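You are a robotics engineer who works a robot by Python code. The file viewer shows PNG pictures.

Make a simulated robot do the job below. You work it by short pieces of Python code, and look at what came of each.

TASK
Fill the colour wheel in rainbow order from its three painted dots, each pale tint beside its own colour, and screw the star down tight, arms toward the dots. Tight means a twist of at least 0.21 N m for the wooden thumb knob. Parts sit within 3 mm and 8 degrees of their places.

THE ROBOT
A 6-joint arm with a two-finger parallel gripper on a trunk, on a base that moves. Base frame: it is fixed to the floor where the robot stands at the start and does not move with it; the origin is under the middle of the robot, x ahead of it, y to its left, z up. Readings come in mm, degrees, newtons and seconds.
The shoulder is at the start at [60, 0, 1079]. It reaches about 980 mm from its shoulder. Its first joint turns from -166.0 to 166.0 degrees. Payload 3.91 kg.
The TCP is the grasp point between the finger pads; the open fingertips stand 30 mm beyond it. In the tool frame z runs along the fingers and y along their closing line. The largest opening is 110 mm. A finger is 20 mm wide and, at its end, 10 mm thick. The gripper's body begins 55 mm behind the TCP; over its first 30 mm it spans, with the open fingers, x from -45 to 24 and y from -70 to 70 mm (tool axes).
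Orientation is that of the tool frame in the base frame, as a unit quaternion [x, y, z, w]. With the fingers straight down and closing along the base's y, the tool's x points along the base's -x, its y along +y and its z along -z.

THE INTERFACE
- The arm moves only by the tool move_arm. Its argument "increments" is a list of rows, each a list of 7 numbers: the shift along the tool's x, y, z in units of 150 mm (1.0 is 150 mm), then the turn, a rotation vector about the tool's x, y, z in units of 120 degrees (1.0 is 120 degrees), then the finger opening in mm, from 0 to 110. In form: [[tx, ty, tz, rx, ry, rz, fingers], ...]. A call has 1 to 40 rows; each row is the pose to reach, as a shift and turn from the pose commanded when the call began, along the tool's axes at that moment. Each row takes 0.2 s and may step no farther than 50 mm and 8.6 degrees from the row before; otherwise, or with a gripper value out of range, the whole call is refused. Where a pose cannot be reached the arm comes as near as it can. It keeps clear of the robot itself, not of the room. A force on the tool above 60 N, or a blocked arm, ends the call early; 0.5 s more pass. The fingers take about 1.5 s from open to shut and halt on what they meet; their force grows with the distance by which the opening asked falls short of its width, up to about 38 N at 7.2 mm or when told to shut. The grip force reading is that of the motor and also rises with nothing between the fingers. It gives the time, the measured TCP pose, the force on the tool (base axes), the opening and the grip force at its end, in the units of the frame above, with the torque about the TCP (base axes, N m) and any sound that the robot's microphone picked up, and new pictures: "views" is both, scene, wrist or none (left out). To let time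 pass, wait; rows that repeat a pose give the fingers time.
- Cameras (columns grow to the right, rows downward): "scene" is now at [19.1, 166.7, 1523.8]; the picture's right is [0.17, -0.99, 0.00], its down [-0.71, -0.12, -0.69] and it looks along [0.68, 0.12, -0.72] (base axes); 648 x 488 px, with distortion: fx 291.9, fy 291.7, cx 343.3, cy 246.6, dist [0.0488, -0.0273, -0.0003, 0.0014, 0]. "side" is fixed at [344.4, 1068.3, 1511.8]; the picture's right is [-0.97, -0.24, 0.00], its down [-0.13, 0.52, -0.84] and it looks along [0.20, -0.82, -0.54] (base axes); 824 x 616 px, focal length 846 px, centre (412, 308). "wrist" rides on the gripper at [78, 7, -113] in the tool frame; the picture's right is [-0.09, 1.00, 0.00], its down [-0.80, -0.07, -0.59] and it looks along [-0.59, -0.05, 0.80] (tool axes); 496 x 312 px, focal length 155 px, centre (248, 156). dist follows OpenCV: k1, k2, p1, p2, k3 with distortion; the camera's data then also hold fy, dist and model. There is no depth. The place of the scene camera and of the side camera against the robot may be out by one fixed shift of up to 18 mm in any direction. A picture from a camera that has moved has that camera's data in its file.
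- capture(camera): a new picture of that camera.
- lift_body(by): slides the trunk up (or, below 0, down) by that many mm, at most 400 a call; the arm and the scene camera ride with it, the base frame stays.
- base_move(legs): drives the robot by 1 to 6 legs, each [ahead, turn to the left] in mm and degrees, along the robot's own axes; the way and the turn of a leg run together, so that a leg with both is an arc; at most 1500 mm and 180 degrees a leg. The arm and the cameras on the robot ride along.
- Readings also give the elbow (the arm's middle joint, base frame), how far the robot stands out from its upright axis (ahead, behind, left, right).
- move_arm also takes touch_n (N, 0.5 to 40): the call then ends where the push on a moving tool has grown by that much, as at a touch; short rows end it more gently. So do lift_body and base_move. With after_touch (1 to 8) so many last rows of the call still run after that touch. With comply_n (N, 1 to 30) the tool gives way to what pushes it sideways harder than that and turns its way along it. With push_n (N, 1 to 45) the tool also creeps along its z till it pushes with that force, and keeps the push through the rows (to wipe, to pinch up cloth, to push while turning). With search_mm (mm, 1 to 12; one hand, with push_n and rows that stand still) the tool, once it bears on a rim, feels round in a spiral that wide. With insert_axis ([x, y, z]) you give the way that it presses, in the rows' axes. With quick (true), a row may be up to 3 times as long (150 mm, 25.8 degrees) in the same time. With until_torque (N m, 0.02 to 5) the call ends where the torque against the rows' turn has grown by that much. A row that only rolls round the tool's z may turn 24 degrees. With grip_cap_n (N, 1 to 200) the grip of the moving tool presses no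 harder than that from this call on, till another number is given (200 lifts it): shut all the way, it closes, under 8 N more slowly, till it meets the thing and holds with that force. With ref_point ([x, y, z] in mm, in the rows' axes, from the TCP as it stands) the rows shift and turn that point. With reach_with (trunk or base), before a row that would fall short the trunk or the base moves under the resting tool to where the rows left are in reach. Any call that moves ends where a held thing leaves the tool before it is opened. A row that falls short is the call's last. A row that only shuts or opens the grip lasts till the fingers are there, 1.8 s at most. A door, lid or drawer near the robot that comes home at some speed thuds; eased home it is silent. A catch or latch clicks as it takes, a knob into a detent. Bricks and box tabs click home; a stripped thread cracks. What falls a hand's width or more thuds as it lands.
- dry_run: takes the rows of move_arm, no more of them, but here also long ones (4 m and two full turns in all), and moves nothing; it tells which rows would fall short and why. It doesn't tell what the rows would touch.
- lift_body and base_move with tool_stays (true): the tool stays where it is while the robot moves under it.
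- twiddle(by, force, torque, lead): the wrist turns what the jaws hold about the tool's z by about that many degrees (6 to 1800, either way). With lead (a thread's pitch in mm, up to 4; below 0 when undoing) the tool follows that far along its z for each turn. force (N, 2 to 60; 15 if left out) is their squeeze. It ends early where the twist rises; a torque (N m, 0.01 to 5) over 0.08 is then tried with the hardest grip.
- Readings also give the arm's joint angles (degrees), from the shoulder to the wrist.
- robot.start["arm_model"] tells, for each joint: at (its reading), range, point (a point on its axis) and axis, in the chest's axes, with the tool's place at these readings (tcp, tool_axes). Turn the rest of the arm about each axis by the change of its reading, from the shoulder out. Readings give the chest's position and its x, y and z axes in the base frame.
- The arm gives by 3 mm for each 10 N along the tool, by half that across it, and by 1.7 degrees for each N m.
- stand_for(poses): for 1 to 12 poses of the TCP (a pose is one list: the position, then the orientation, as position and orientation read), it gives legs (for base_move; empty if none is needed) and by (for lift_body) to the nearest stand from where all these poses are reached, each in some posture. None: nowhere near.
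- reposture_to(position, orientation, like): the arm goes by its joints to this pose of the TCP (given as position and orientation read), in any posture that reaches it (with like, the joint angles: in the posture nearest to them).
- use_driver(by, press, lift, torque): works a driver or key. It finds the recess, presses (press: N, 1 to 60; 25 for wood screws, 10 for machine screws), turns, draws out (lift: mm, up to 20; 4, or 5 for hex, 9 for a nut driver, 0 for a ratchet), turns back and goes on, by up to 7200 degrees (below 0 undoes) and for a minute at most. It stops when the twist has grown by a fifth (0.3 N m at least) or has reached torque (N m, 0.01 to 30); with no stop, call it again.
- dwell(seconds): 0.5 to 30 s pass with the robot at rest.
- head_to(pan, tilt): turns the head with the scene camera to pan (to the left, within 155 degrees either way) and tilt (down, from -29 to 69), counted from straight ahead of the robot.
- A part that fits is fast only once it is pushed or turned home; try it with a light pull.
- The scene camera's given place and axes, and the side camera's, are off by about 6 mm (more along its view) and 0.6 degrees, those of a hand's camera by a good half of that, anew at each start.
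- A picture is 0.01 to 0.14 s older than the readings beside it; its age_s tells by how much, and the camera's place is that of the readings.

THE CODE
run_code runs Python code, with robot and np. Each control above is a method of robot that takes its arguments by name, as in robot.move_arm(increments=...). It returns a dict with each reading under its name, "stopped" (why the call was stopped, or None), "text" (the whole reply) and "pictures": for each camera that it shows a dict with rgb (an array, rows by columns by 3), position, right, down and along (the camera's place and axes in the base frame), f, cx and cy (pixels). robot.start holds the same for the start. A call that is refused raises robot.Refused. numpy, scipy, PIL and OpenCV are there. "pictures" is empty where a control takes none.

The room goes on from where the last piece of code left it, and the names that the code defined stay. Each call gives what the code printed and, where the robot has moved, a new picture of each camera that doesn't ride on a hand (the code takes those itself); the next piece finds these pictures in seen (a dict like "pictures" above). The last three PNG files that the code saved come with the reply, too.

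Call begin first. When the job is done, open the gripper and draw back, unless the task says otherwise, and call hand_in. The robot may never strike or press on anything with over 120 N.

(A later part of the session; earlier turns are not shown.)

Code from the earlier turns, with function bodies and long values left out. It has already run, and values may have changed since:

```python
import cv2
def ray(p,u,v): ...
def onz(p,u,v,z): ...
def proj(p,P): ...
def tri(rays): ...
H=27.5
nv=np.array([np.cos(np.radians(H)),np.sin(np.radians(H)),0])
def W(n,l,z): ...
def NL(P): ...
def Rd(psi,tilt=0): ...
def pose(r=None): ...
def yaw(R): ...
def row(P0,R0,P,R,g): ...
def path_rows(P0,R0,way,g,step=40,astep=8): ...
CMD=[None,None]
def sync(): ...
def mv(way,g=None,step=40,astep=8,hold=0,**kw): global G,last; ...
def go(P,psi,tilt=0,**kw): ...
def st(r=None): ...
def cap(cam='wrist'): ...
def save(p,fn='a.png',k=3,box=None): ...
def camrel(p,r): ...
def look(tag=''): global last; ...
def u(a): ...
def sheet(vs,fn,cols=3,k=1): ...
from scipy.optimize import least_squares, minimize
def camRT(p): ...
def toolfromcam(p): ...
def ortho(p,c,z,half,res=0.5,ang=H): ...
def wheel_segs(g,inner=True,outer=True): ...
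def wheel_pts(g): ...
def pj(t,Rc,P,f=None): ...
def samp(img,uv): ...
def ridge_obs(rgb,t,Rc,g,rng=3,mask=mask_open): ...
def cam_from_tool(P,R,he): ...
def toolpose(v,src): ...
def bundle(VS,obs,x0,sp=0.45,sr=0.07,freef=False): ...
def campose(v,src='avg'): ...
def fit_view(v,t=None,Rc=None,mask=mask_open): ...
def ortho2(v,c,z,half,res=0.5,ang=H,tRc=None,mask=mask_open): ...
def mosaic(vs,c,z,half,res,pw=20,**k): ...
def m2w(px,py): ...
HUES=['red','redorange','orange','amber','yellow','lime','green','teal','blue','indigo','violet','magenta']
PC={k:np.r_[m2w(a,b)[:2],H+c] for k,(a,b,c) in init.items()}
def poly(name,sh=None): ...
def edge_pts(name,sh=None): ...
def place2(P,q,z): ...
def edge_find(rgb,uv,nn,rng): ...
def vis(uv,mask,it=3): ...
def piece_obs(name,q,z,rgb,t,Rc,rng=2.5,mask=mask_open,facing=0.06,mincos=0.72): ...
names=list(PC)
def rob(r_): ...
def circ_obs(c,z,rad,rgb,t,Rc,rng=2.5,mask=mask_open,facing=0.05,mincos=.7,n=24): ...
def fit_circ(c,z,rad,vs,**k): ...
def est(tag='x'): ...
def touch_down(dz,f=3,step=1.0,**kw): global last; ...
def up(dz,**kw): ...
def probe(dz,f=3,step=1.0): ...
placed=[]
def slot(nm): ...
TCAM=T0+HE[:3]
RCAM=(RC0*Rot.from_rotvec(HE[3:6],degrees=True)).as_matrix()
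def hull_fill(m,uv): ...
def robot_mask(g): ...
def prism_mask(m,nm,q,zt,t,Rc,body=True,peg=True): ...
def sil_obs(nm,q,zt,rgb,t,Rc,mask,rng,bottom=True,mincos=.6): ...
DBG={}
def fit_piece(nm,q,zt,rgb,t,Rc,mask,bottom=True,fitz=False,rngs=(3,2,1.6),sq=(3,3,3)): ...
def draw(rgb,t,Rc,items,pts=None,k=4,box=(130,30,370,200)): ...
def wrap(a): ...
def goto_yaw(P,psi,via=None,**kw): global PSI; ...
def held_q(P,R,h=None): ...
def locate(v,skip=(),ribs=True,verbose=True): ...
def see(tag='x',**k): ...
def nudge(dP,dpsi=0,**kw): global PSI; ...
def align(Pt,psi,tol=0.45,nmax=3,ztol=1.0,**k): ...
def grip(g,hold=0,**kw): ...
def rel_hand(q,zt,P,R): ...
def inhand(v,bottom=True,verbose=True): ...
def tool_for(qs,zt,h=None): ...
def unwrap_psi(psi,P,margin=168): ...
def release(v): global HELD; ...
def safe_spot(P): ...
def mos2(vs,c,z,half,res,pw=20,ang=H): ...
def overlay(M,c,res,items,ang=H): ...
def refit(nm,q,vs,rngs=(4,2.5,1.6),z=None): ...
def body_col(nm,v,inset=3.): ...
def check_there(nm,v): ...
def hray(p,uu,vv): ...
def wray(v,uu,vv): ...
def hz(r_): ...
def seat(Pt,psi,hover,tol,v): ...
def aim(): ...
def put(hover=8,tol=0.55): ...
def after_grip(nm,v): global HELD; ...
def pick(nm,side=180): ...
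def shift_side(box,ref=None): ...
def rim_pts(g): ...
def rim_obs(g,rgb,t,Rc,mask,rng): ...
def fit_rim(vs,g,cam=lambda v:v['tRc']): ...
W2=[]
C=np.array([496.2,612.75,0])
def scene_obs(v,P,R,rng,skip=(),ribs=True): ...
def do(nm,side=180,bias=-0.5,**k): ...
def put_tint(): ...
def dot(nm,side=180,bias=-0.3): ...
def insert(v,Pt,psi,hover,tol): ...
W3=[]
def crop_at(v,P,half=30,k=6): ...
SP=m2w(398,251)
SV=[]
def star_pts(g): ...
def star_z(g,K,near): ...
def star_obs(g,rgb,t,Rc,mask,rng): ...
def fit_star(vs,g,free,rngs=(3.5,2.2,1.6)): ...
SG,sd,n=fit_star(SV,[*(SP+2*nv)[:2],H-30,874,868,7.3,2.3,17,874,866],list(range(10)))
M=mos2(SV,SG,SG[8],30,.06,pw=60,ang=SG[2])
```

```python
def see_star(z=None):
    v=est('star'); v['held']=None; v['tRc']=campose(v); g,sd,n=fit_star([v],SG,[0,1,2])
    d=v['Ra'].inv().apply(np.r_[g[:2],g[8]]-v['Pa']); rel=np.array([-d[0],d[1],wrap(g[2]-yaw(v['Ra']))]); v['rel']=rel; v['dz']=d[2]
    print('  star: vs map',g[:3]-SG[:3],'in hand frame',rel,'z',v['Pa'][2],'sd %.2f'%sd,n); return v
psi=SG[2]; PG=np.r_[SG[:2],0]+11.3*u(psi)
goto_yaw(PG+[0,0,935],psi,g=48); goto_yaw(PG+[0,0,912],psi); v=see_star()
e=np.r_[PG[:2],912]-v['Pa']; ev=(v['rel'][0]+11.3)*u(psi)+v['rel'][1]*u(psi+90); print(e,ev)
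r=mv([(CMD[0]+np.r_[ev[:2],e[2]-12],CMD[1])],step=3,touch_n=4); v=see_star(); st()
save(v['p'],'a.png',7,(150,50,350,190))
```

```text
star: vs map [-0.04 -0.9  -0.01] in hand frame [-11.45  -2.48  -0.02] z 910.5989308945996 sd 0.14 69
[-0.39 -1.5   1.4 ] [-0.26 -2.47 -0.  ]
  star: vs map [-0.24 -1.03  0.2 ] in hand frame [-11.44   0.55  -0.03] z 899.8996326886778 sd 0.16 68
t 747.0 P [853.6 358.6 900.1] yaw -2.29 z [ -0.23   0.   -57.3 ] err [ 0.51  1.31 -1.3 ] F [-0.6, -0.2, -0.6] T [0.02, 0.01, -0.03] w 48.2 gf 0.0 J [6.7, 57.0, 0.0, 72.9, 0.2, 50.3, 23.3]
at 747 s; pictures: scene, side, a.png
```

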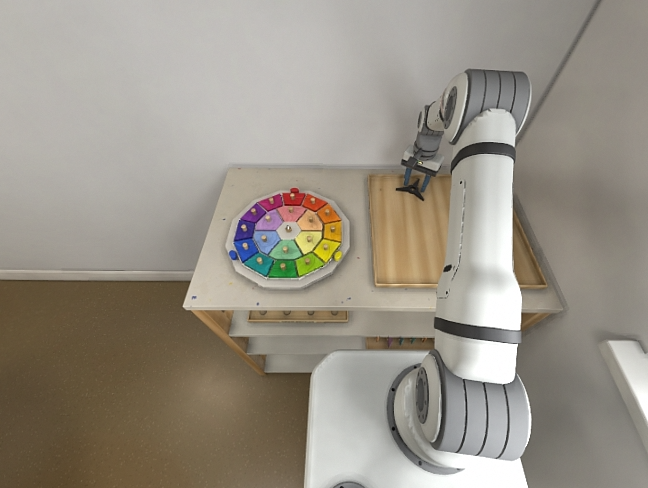

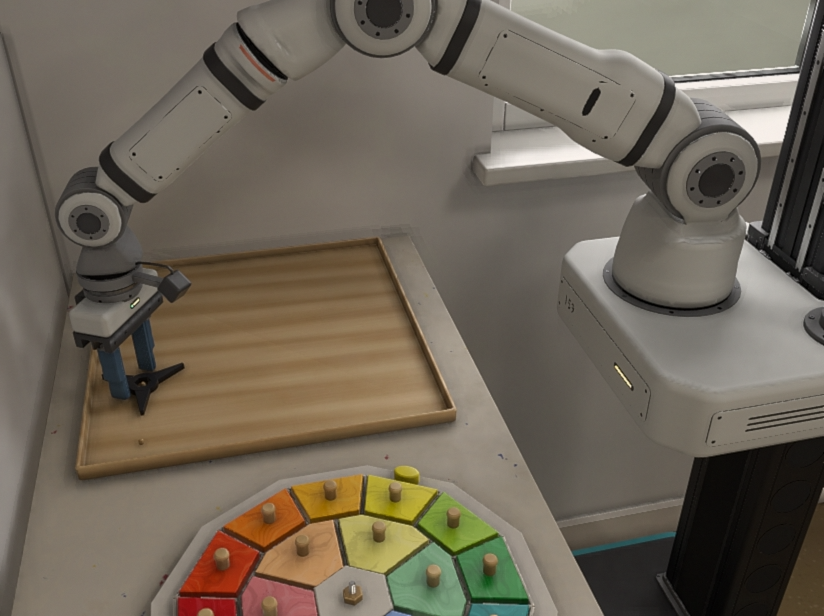

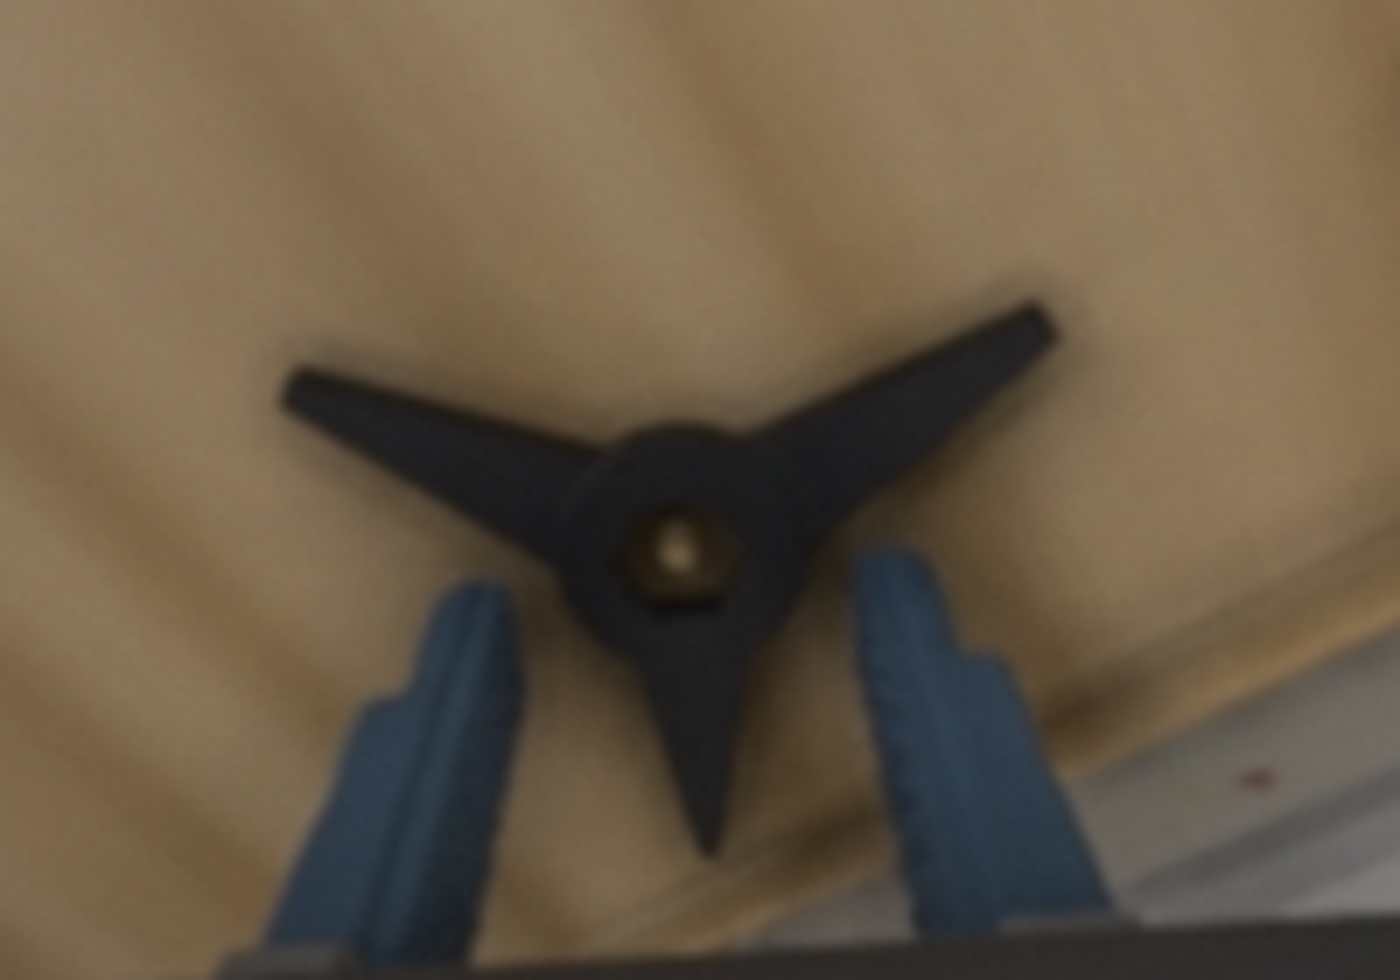

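```python
r=mv([(CMD[0]+0.6*u(psi+90)-0.4*u(psi)+[0,0,-2.7],CMD[1])],step=1,touch_n=3); v=see_star(); st()
grip(0,grip_cap_n=25); last=robot.dwell(seconds=.6); st(); v=see_star(); va=v
```

```text
star: vs map [ 0.47 -0.69  0.07] in hand frame [-10.42  -0.15  -0.03] z 897.1377786227831 sd 0.16 65
t 748.4 P [853.  358.4 896.5] yaw -2.41 z [ -0.23   0.   -57.3 ] err [ 0.28  0.49 -2.2 ] F [0.0, 0.1, -0.5] T [-0.03, 0.0, 0.01] w 48.2 gf 0.1 J [6.6, 57.2, 0.0, 73.1, 0.2, 50.0, 23.4]
t 751.1 P [853.  359.1 897.3] yaw -2.63 z [  0.11  -0.23 -57.3 ] err [ 0.28  1.19 -1.4 ] F [2.3, -0.1, 0.4] T [0.02, -0.03, -0.02] w 16.2 gf 22.1 J [6.5, 57.1, 0.0, 73.1, -0.2, 49.7, 23.8]
  star: vs map [0.13 0.72 3.07] in hand frame [-11.52   1.44   3.12] z 897.0036927085312 sd 0.49 19
at 752 s; pictures: scene, side
```

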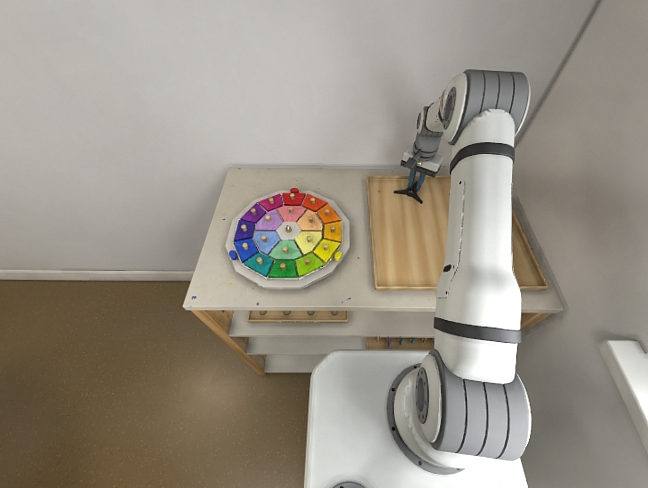

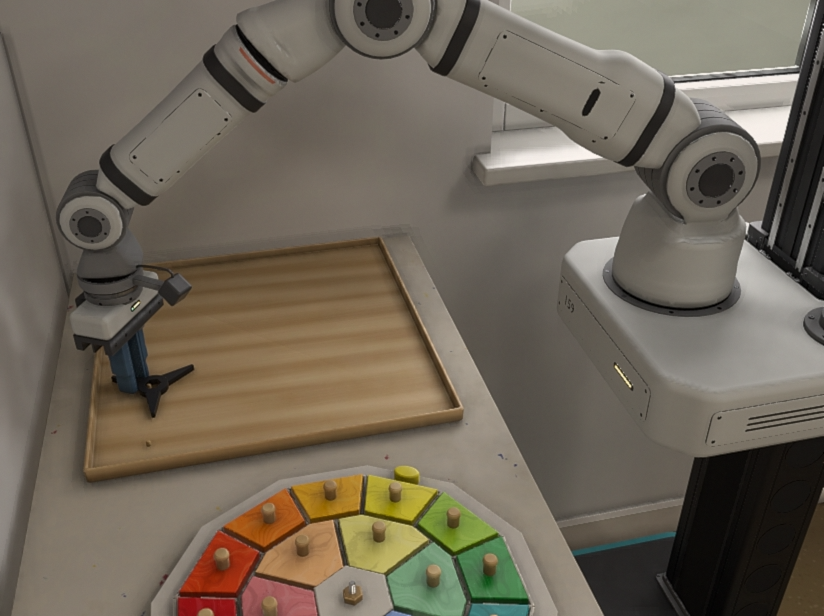

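```python
save(va['p'],'a.png',7,(150,50,350,190))
```

```text
at 752 s; pictures: a.png
```

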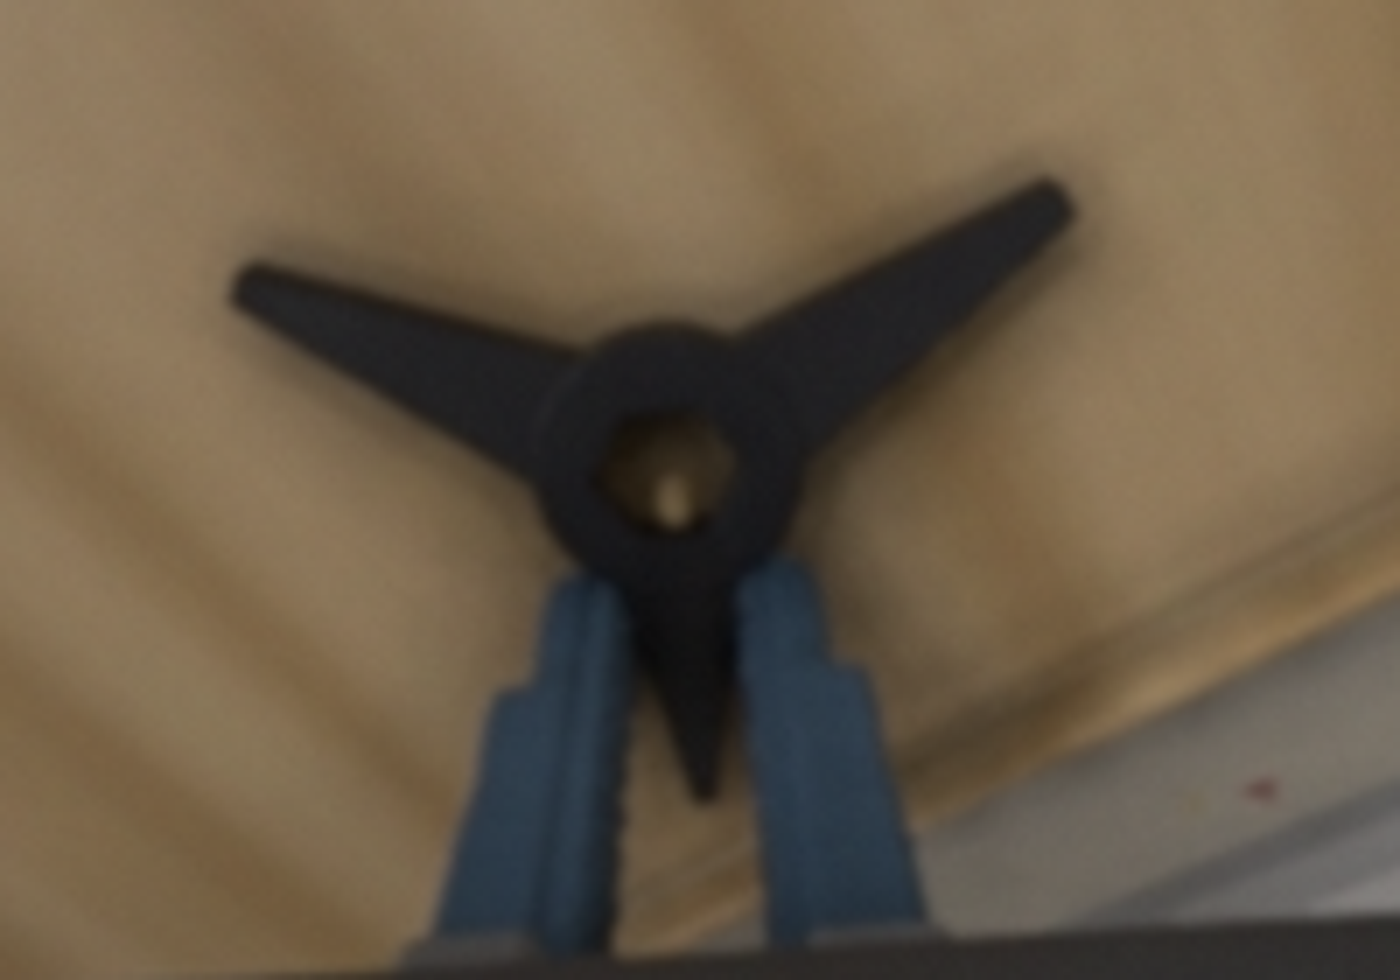

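```python
def see_star_held(rel,dz,bottom=True):
    v=est('star'); v['held']=None; v['tRc']=campose(v); P,R=v['Pa'],v['Ra']
    c=P+R.apply([-rel[0],rel[1],dz]); g=SG.copy(); g[:2]=c[:2]; g[2]=yaw(R)+rel[2]; g[[3,4,8,9]]+=c[2]-SG[8]
    g,sd,n=fit_star([v],g,[0,1,2]); d=R.inv().apply(np.r_[g[:2],g[8]]-P); v['rel']=np.array([-d[0],d[1],wrap(g[2]-yaw(R))])
    print('  star in hand',v['rel'],'sd %.2f'%sd,n,'w',last['grip_width'],'F',last['contact_force']); return v
nudge(3*u(psi)); SDZ=897.05-SG[8]
v=see_star_held([-24.5,0,0],SDZ); rel=v['rel']
last=robot.dwell(seconds=3); v=see_star_held(rel,SDZ); rel=v['rel']
nudge(np.array([0,0,4.]),step=1); v=see_star_held(rel,SDZ); rel=v['rel']
nudge(np.array([0,0,12.]),step=3); v=see_star_held(rel,SDZ); rel=v['rel']
last=robot.dwell(seconds=3); v=see_star_held(rel,SDZ); rel=v['rel']
save(v['p'],'a.png',7,(150,50,350,190)); save(cap('side'),'b.png',8,(80,310,230,440))
```

```text
star in hand [-25.37   0.14   0.74] sd 0.16 49 w 16.2 F [-0.5, 0.5, 0.7]
  star in hand [-25.39   0.16   0.78] sd 0.15 49 w 16.2 F [-0.2, 0.4, 1.3]
  star in hand [-25.34   0.16   0.74] sd 0.16 49 w 16.2 F [-0.5, 1.0, -0.5]
  star in hand [-25.37   0.08   0.77] sd 0.10 49 w 16.2 F [-0.6, 0.3, -0.5]
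  star in hand [-25.39   0.1    0.79] sd 0.11 49 w 16.2 F [0.2, 0.5, 0.3]
at 763 s; pictures: scene, side, a.png, b.png
```

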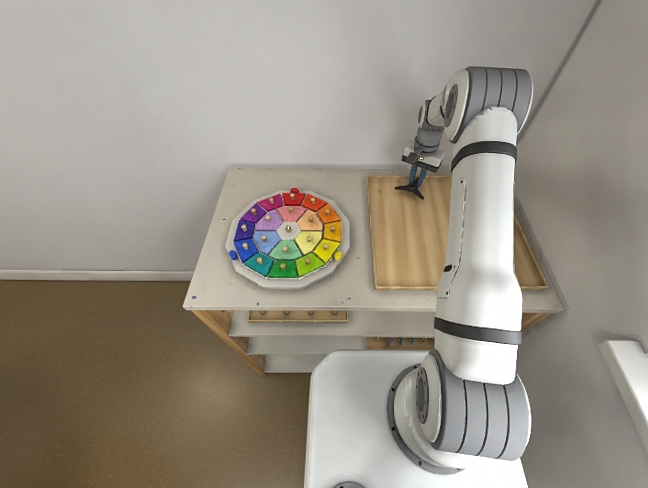

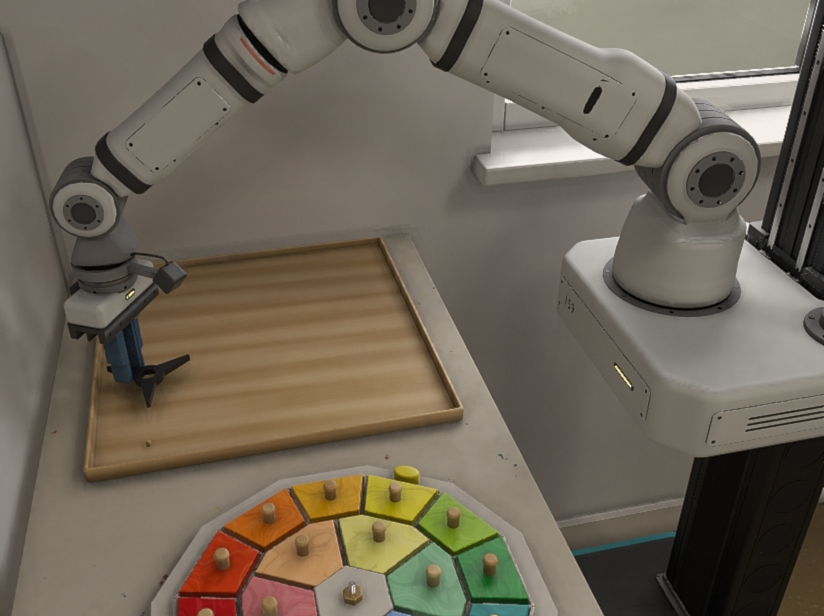

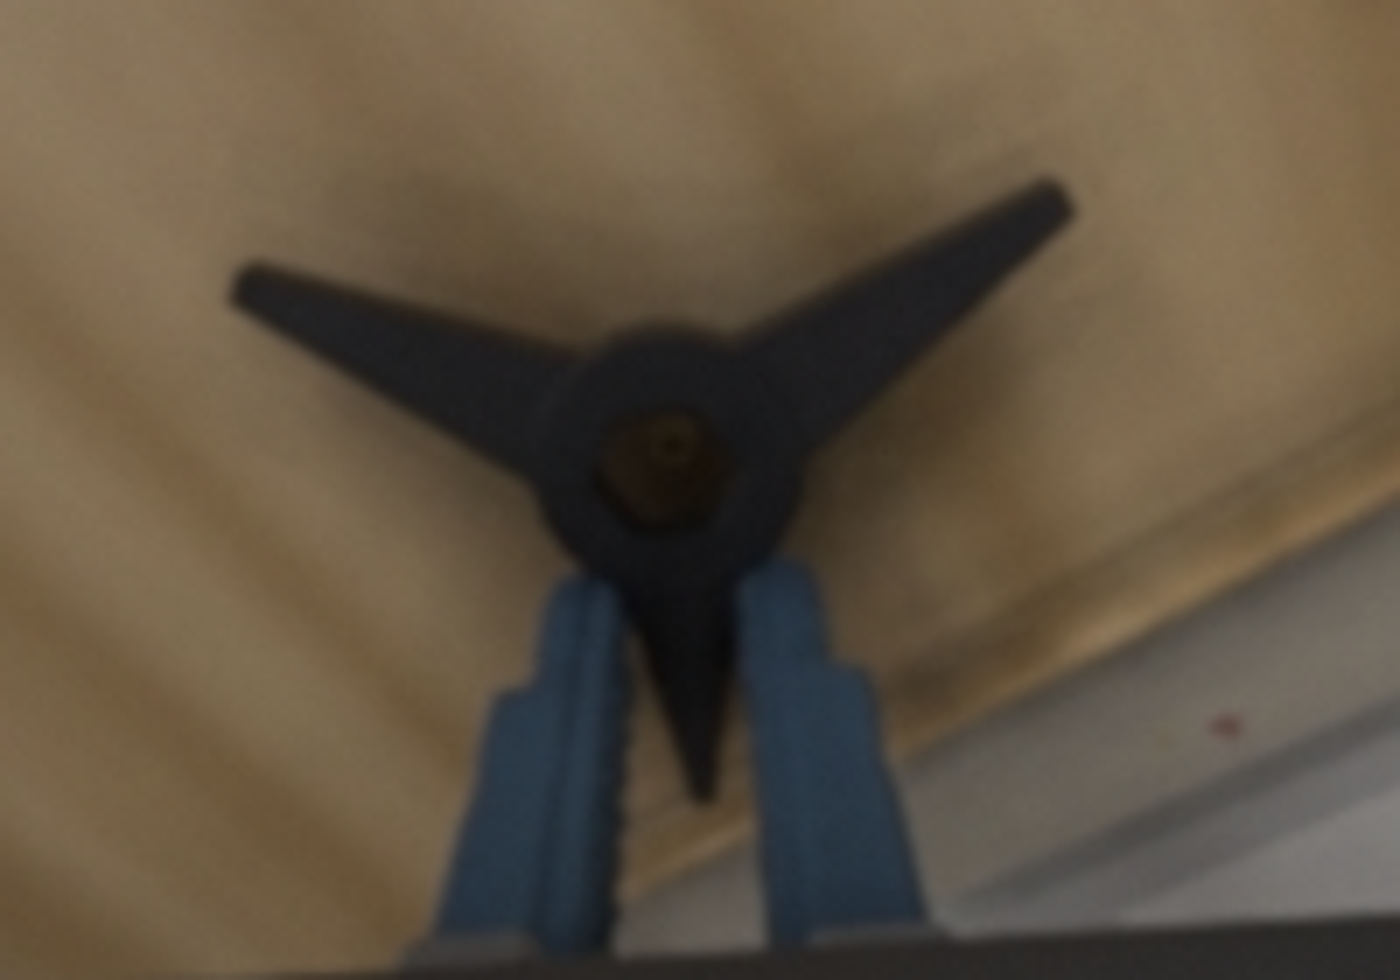

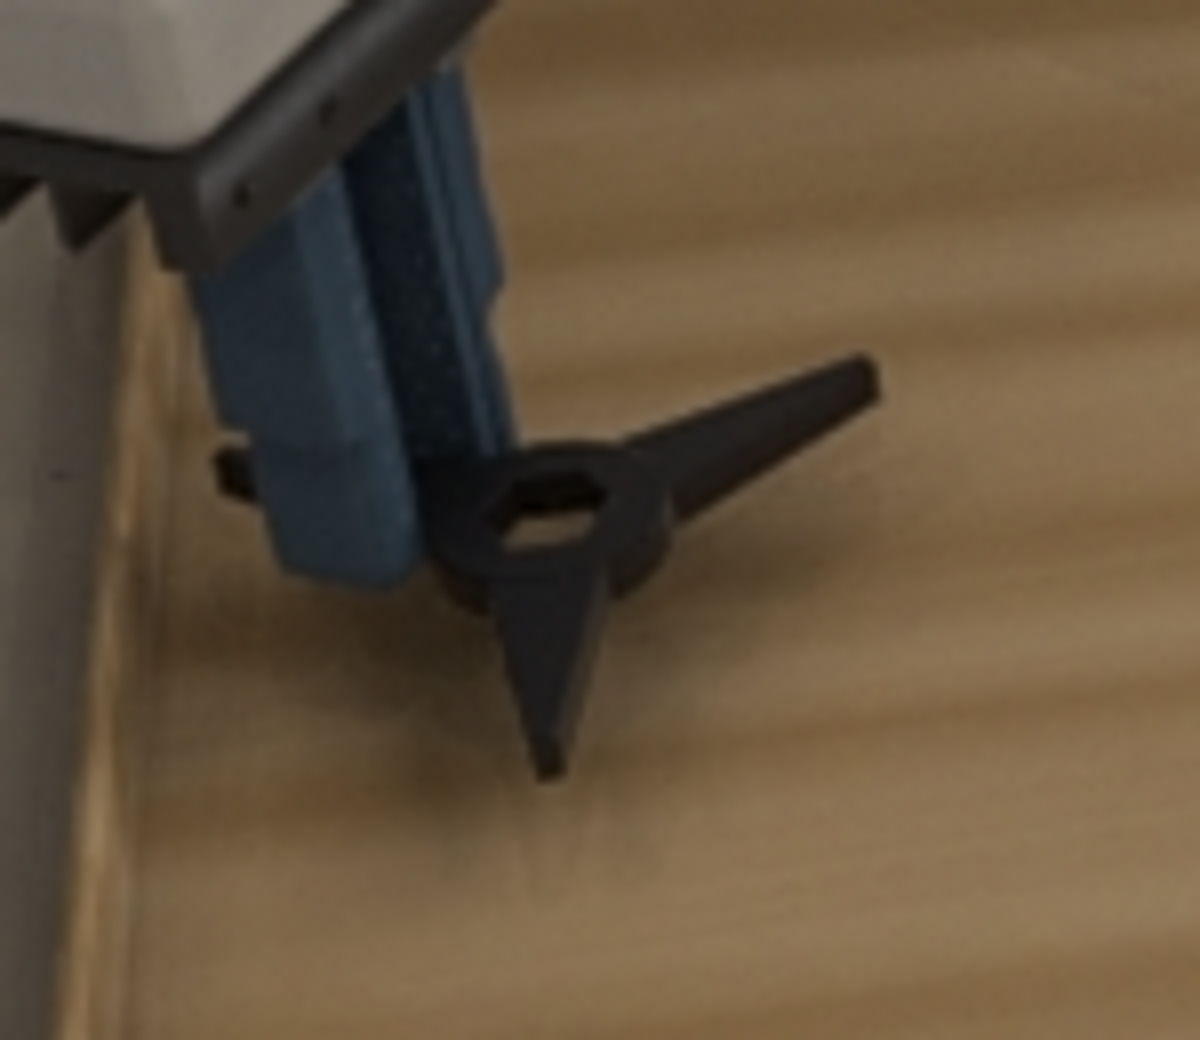

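```python
# joint refresh of landmarks: rim + readings give the poses, then refit pieces
_pl=list(placed)
for it in range(2):
    for v in W3: locate(v,skip=tuple(names) if it==0 else (),verbose=False)
    for n_ in _pl:
        x,sd,n=refit(n_,PC[n_],W3+([] if n_ not in HUES[:11] else W2),rngs=(2,1.5)); PC[n_]=x
print(np.mean([v['Pl']-v['Pa'] for v in W3],0))
for n_ in _pl: d=PC[n_]-slot(n_); print(n_,d[:2],'%.2f'%wrap(d[2]),end='; ')
print()
def hex_fit(vs,g,rngs=(2.5,1.6),facing=0.05):
    def pts(g):
        P=[];N=[]
        for k in range(6):
            for s_ in (-.3,0,.3): P.append(np.array([g[0],g[1],g[2]])+g[4]*(u(g[3]+60*k)+s_*u(g[3]+60*k+90))); N.append(u(g[3]+60*k))
        return np.array(P),np.array(N)
    for rng in rngs:
        ob=[]
        for v in vs:
            t,Rc=v['tRc']; P,N=pts(g); d=t-P; d/=np.linalg.norm(d,axis=1)[:,None]; uv=pj(t,Rc,P)
            ix=np.where(vis(uv,robot_mask(v['g']))&((d*N).sum(1)<facing))[0]; uv=uv[ix]
            T=np.c_[-N[ix,1],N[ix,0],0*ix]; tv=pj(t,Rc,P[ix]+T)-uv; tv/=np.linalg.norm(tv,axis=1)[:,None]
            nn=np.stack([-tv[:,1],tv[:,0]],1); nn*=np.sign((nn*(pj(t,Rc,P[ix]+N[ix])-uv)).sum(1))[:,None]
            s_,m=edge_find(v['p']['rgb'],uv,nn,rng); k=(np.abs(s_)<rng-.15)&(m>4); ob.append((t,Rc,ix[k],(uv+s_[:,None]*nn)[k],nn[k]))
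        r_=least_squares(lambda g:np.concatenate([((pj(t,Rc,pts(g)[0][ix])-o)*nn).sum(1) for t,Rc,ix,o,nn in ob]),g,loss='soft_l1',f_scale=.3); g=r_.x
    return g,r_.fun.std(),len(r_.fun)
print('hub',hex_fit(W3,np.array([C[0],C[1],891,H,31.5]))); print('boss',hex_fit(W3,np.array([C[0],C[1],898,H,8.])))
EXTRA=[]
_robot_mask=robot_mask
def robot_mask(g):
    m=_robot_mask(g)
    if USE_EXTRA:
        for B in EXTRA: hull_fill(m,pj(TCAM,RCAM,B))
    return m
USE_EXTRA=False
def tl(a,b,z): return [-a,b,z]
EXTRA=[np.array([tl(rel[0]+19*u(a)[0],rel[1]+19*u(a)[1],z) for a in range(0,360,30) for z in (SDZ,SDZ+8)])]
for k in range(3):
    A=rel[2]+120*k; EXTRA.append(np.array([tl(*(np.r_[rel[:2],0]+r_*u(A)+sg*w*u(A+90))[:2],z) for r_,w in ((15,10),(56,3)) for sg in (1,-1) for z in (SDZ,SDZ+8)]))
def seeX(**k):
    global USE_EXTRA
    USE_EXTRA=True
    try: return see(**k)
    finally: USE_EXTRA=False
nudge(np.array([0,0,985-CMD[0][2]]),step=20)
psi=H-rel[2]; PS=C-rel[0]*u(psi)-rel[1]*u(psi+90)+[0,0,897.05+25.2]
goto_yaw([*PS[:2],985],psi); v=see_star_held(rel,SDZ)
goto_yaw([*PS[:2],955],psi); v=seeX(); print(PS-v['Pl'])
save(v['p'],'a.png',7,(150,50,350,190))
```

```text
[ 0.16 -0.14 -0.27]
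red [-0.2   0.38] -0.14; redorange [-0.03  0.13] -0.14; orange [-0.41 -0.74] 0.21; amber [-0.4  -0.19] 0.09; yellow [-0.06  0.03] -0.13; lime [-0.7   0.96] -0.37; green [ 0.25 -0.09] 0.06; teal [0.45 0.2 ] -0.05; blue [0.26 0.7 ] -0.26; indigo [ 0.44 -0.45] -0.35; violet [-0.19 -0.82] 0.05; magenta [-1.17 -0.63] 0.14; pink [-0.25  0.49] -0.35; peach [-0.77  0.5 ] 0.13; paleyellow [-0.76  0.47] 0.01; mint [-0.68 -0.22] -0.20; paleblue [-0.36 -0.13] 0.27; lilac [-0.26  0.2 ] 0.12; 
hub (array([495.79, 612.82, 889.05,  27.73,  31.29]), np.float64(0.22997962454396964), 109)
boss (array([496.76, 613.49, 896.02,  26.71,   7.9 ]), np.float64(0.5198135130907937), 75)
  star in hand [-25.43   0.21   0.73] sd 0.19 49 w 16.2 F [0.1, 0.2, 0.6]
  loc d [-0.17 -0.57  0.36  0.04  0.01 -0.01] n 279 ribs 0 res 0.43 vs cmd [-0.31  1.48  0.  ]
[  0.31  -1.48 -32.75]
at 769 s; pictures: scene, side, a.png
```

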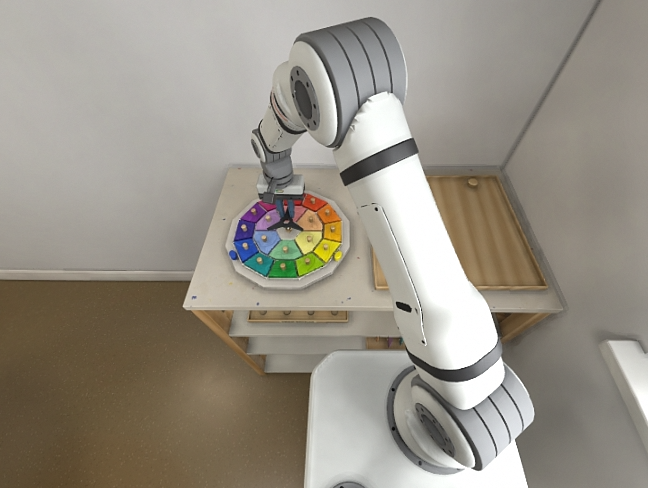

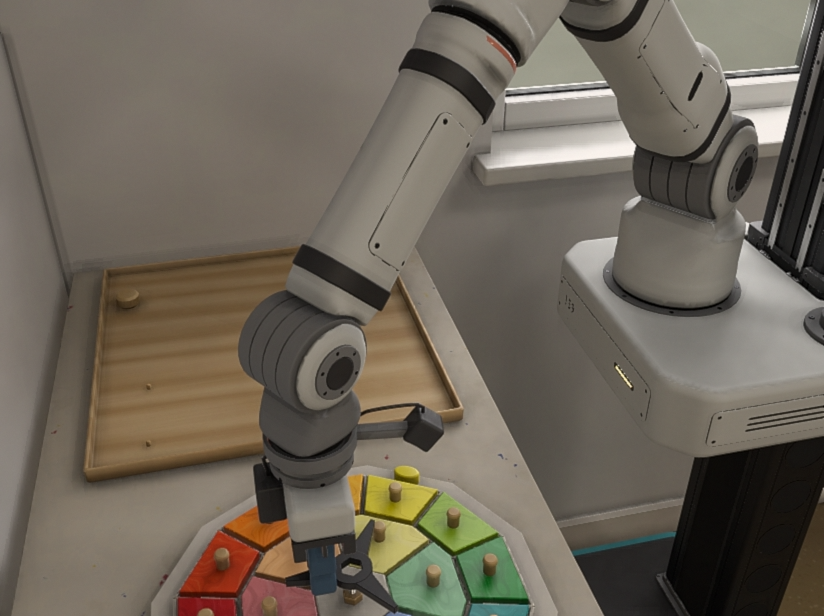

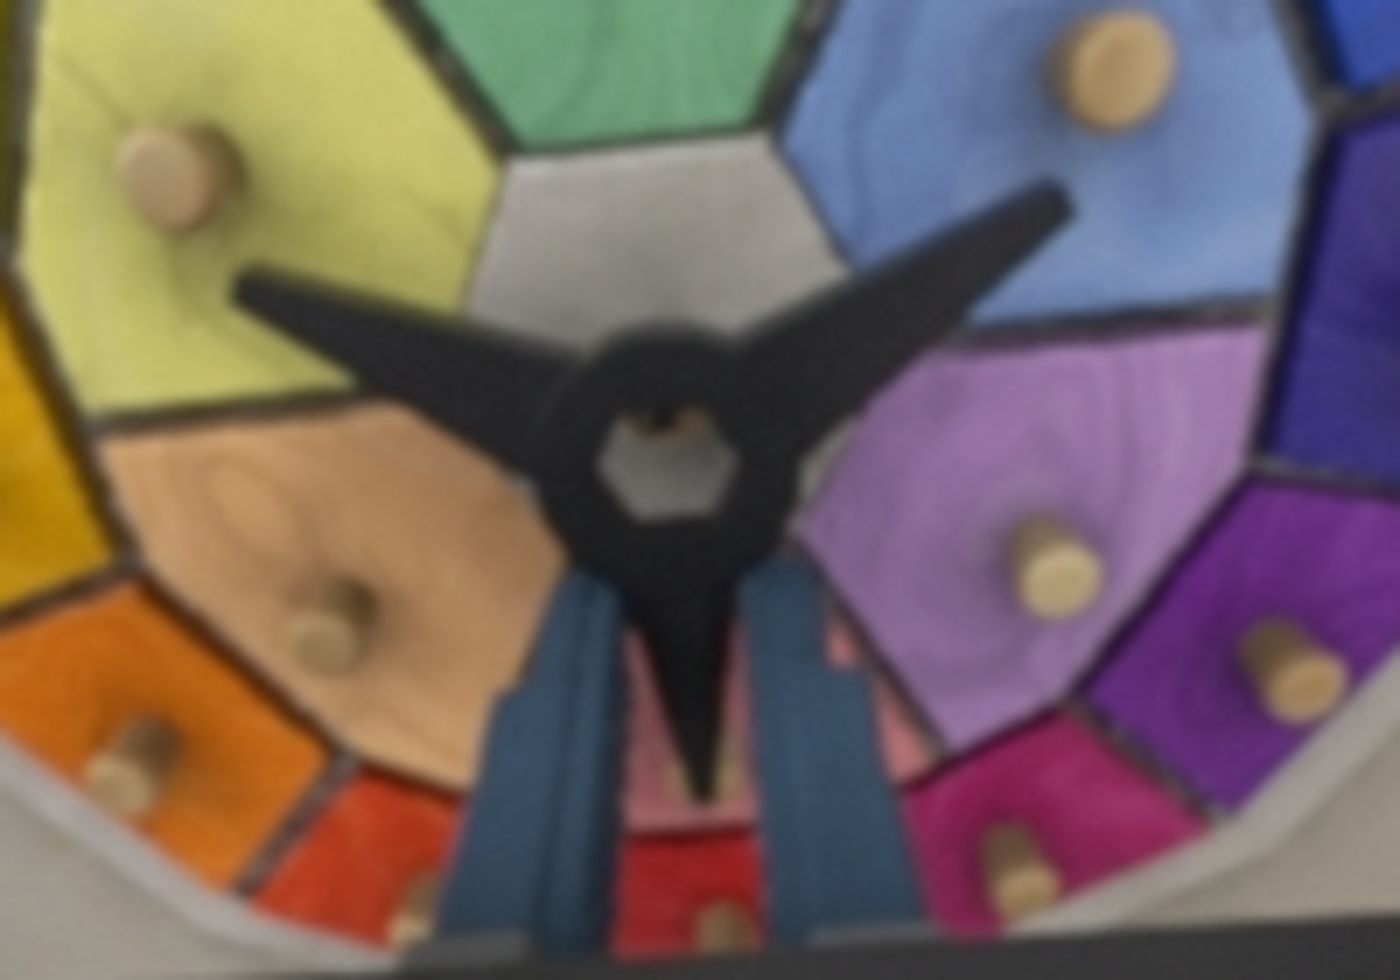

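```python
C=np.array([496.1,612.8,0]); rel=np.array([-25.4,0.15,0.75])
PS=C-rel[0]*u(psi)-rel[1]*u(psi+90)+[0,0,897.05+25.2]
e=PS+[0,0,11]-v['Pl']
nudge(np.r_[e[:2],-5]); dz=-e[2]-5; z0=CMD[0][2]; r=touch_down(dz,2.5,1.5); assert not r['stopped'],r['text']; CMD[0][2]=z0-dz
for i in range(5):
    v=seeX(); e=PS+[0,0,11]-v['Pl']; ea=wrap(psi-yaw(v['Rl'])); print(e,ea)
    if np.linalg.norm(e[:2])<.4 or i==4: break
    nudge(np.r_[e[:2]*.7,0])
save(v['p'],'a.png',14,(200,75,295,150)); save(cap('side'),'b.png',10,(290,530,420,616))
```

```text
loc d [-0.03  0.06 -0.27  0.02  0.05  0.02] n 222 ribs 0 res 0.45 vs cmd [ 0.21  1.01 -0.89]
[-0.53  0.47  0.9 ] -0.024642321644620324
  loc d [ 0.26  0.49 -0.25 -0.01  0.04  0.02] n 227 ribs 0 res 0.43 vs cmd [-0.75  1.29 -1.23]
[ 0.81 -0.14  1.24] -0.035228615424415466
  loc d [ 0.49 -0.45 -0.21  0.03  0.04 -0.  ] n 216 ribs 0 res 0.44 vs cmd [-0.44  1.4  -1.28]
[-0.07 -0.15  1.29] -0.04260327991687518
at 776 s; pictures: scene, side, a.png, b.png
```

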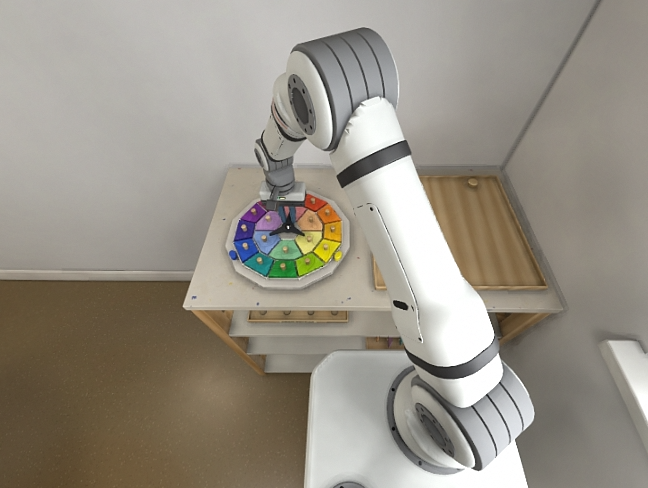

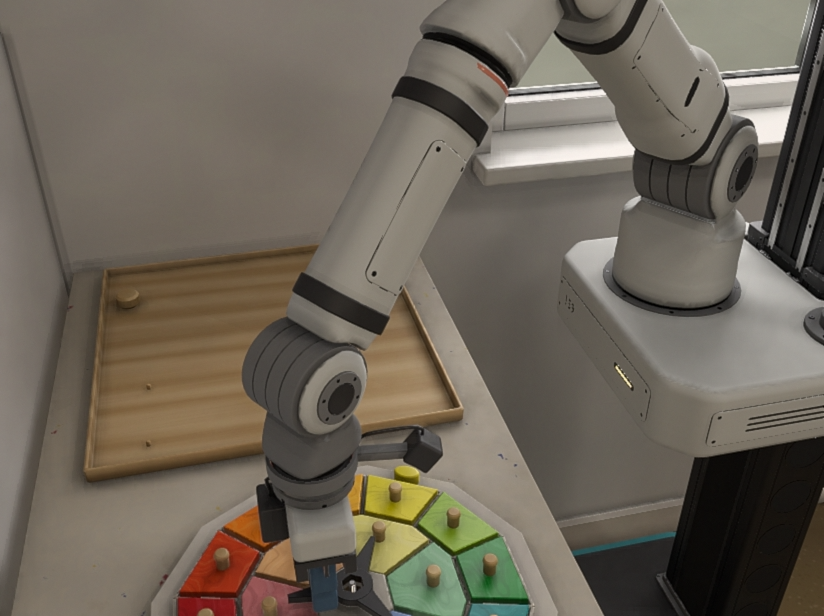

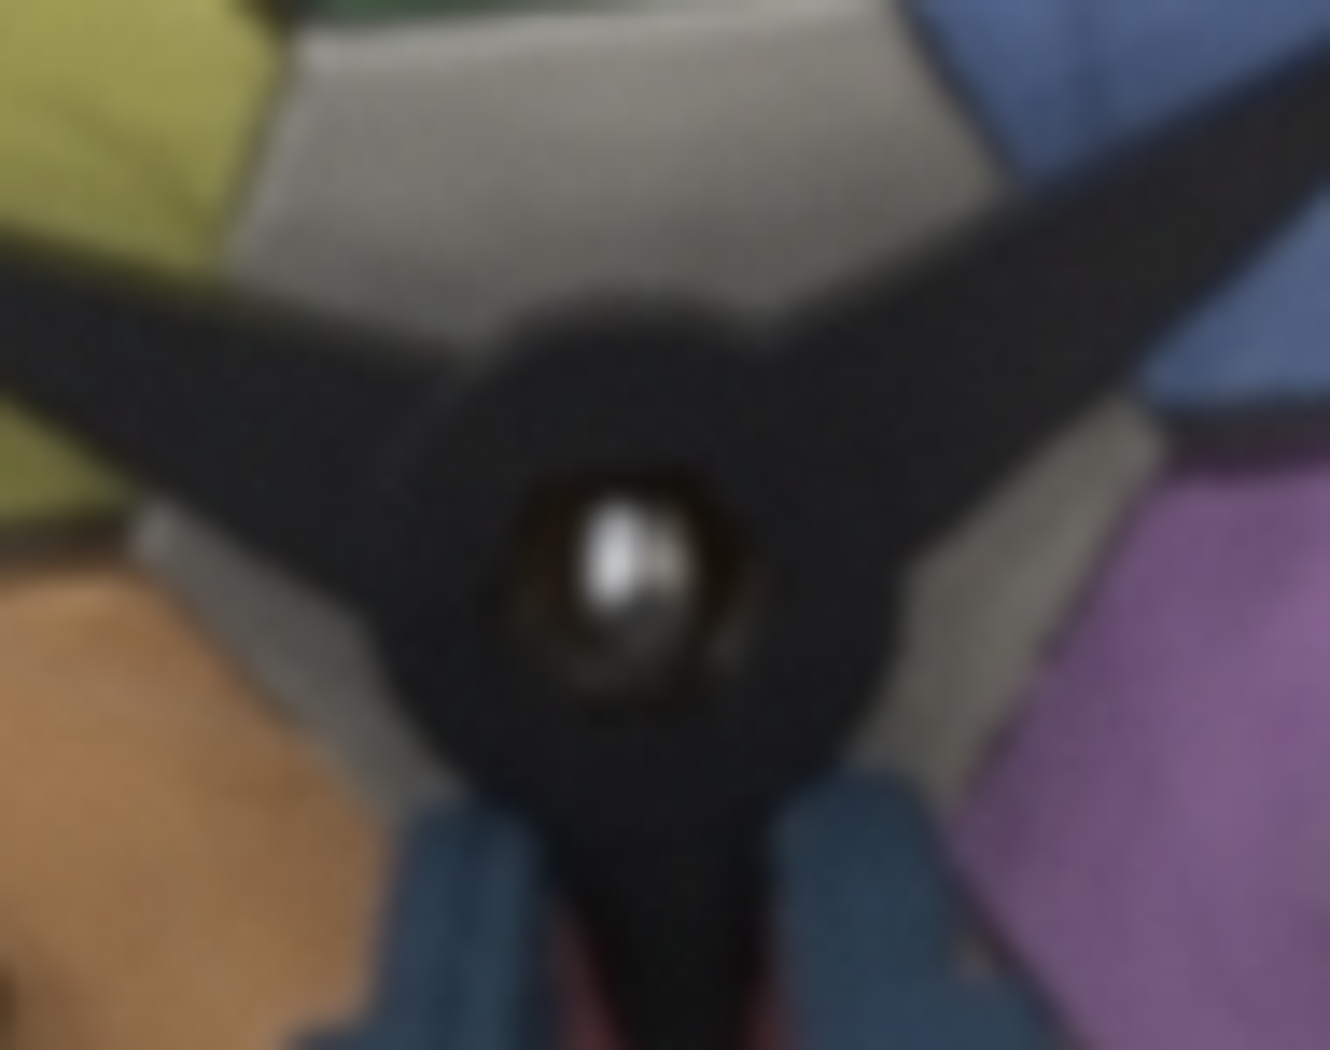

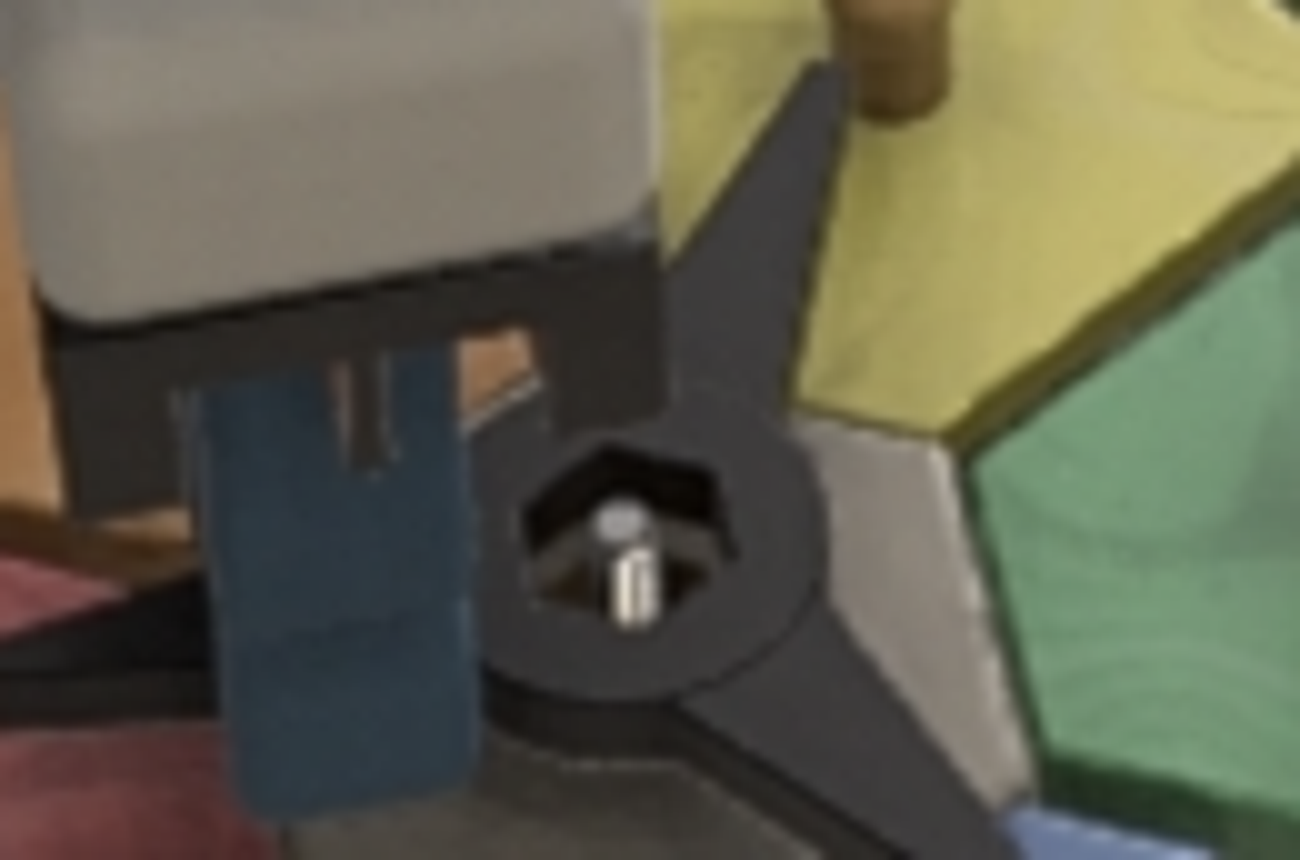

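```python
r,v=probe(14,f=2.5,step=0.7); USE_EXTRA=True; v['held']=None; locate(v); USE_EXTRA=False; print(v['Pl']-PS)
v=see_star_held(rel,SDZ)
save(v['p'],'a.png',7,(150,50,350,190)); save(cap('side'),'b.png',10,(290,530,420,616))
```

```text
probe True [519.53 624.62 925.98] xy err [0.16 1.78] [-0.9, 0.3, 0.0] [-1.0, 0.3, -0.3]
  loc d [-0.07 -0.33  0.56 -0.01  0.09 -0.01] n 199 ribs 0 res 0.45 vs cmd [ 0.09  1.44 -6.71]
[0.6  0.2  4.29]
  star in hand [-25.45   0.09   0.62] sd 0.11 49 w 16.2 F [-0.3, 1.1, -0.6]
at 779 s; pictures: scene, side, a.png, b.png
```

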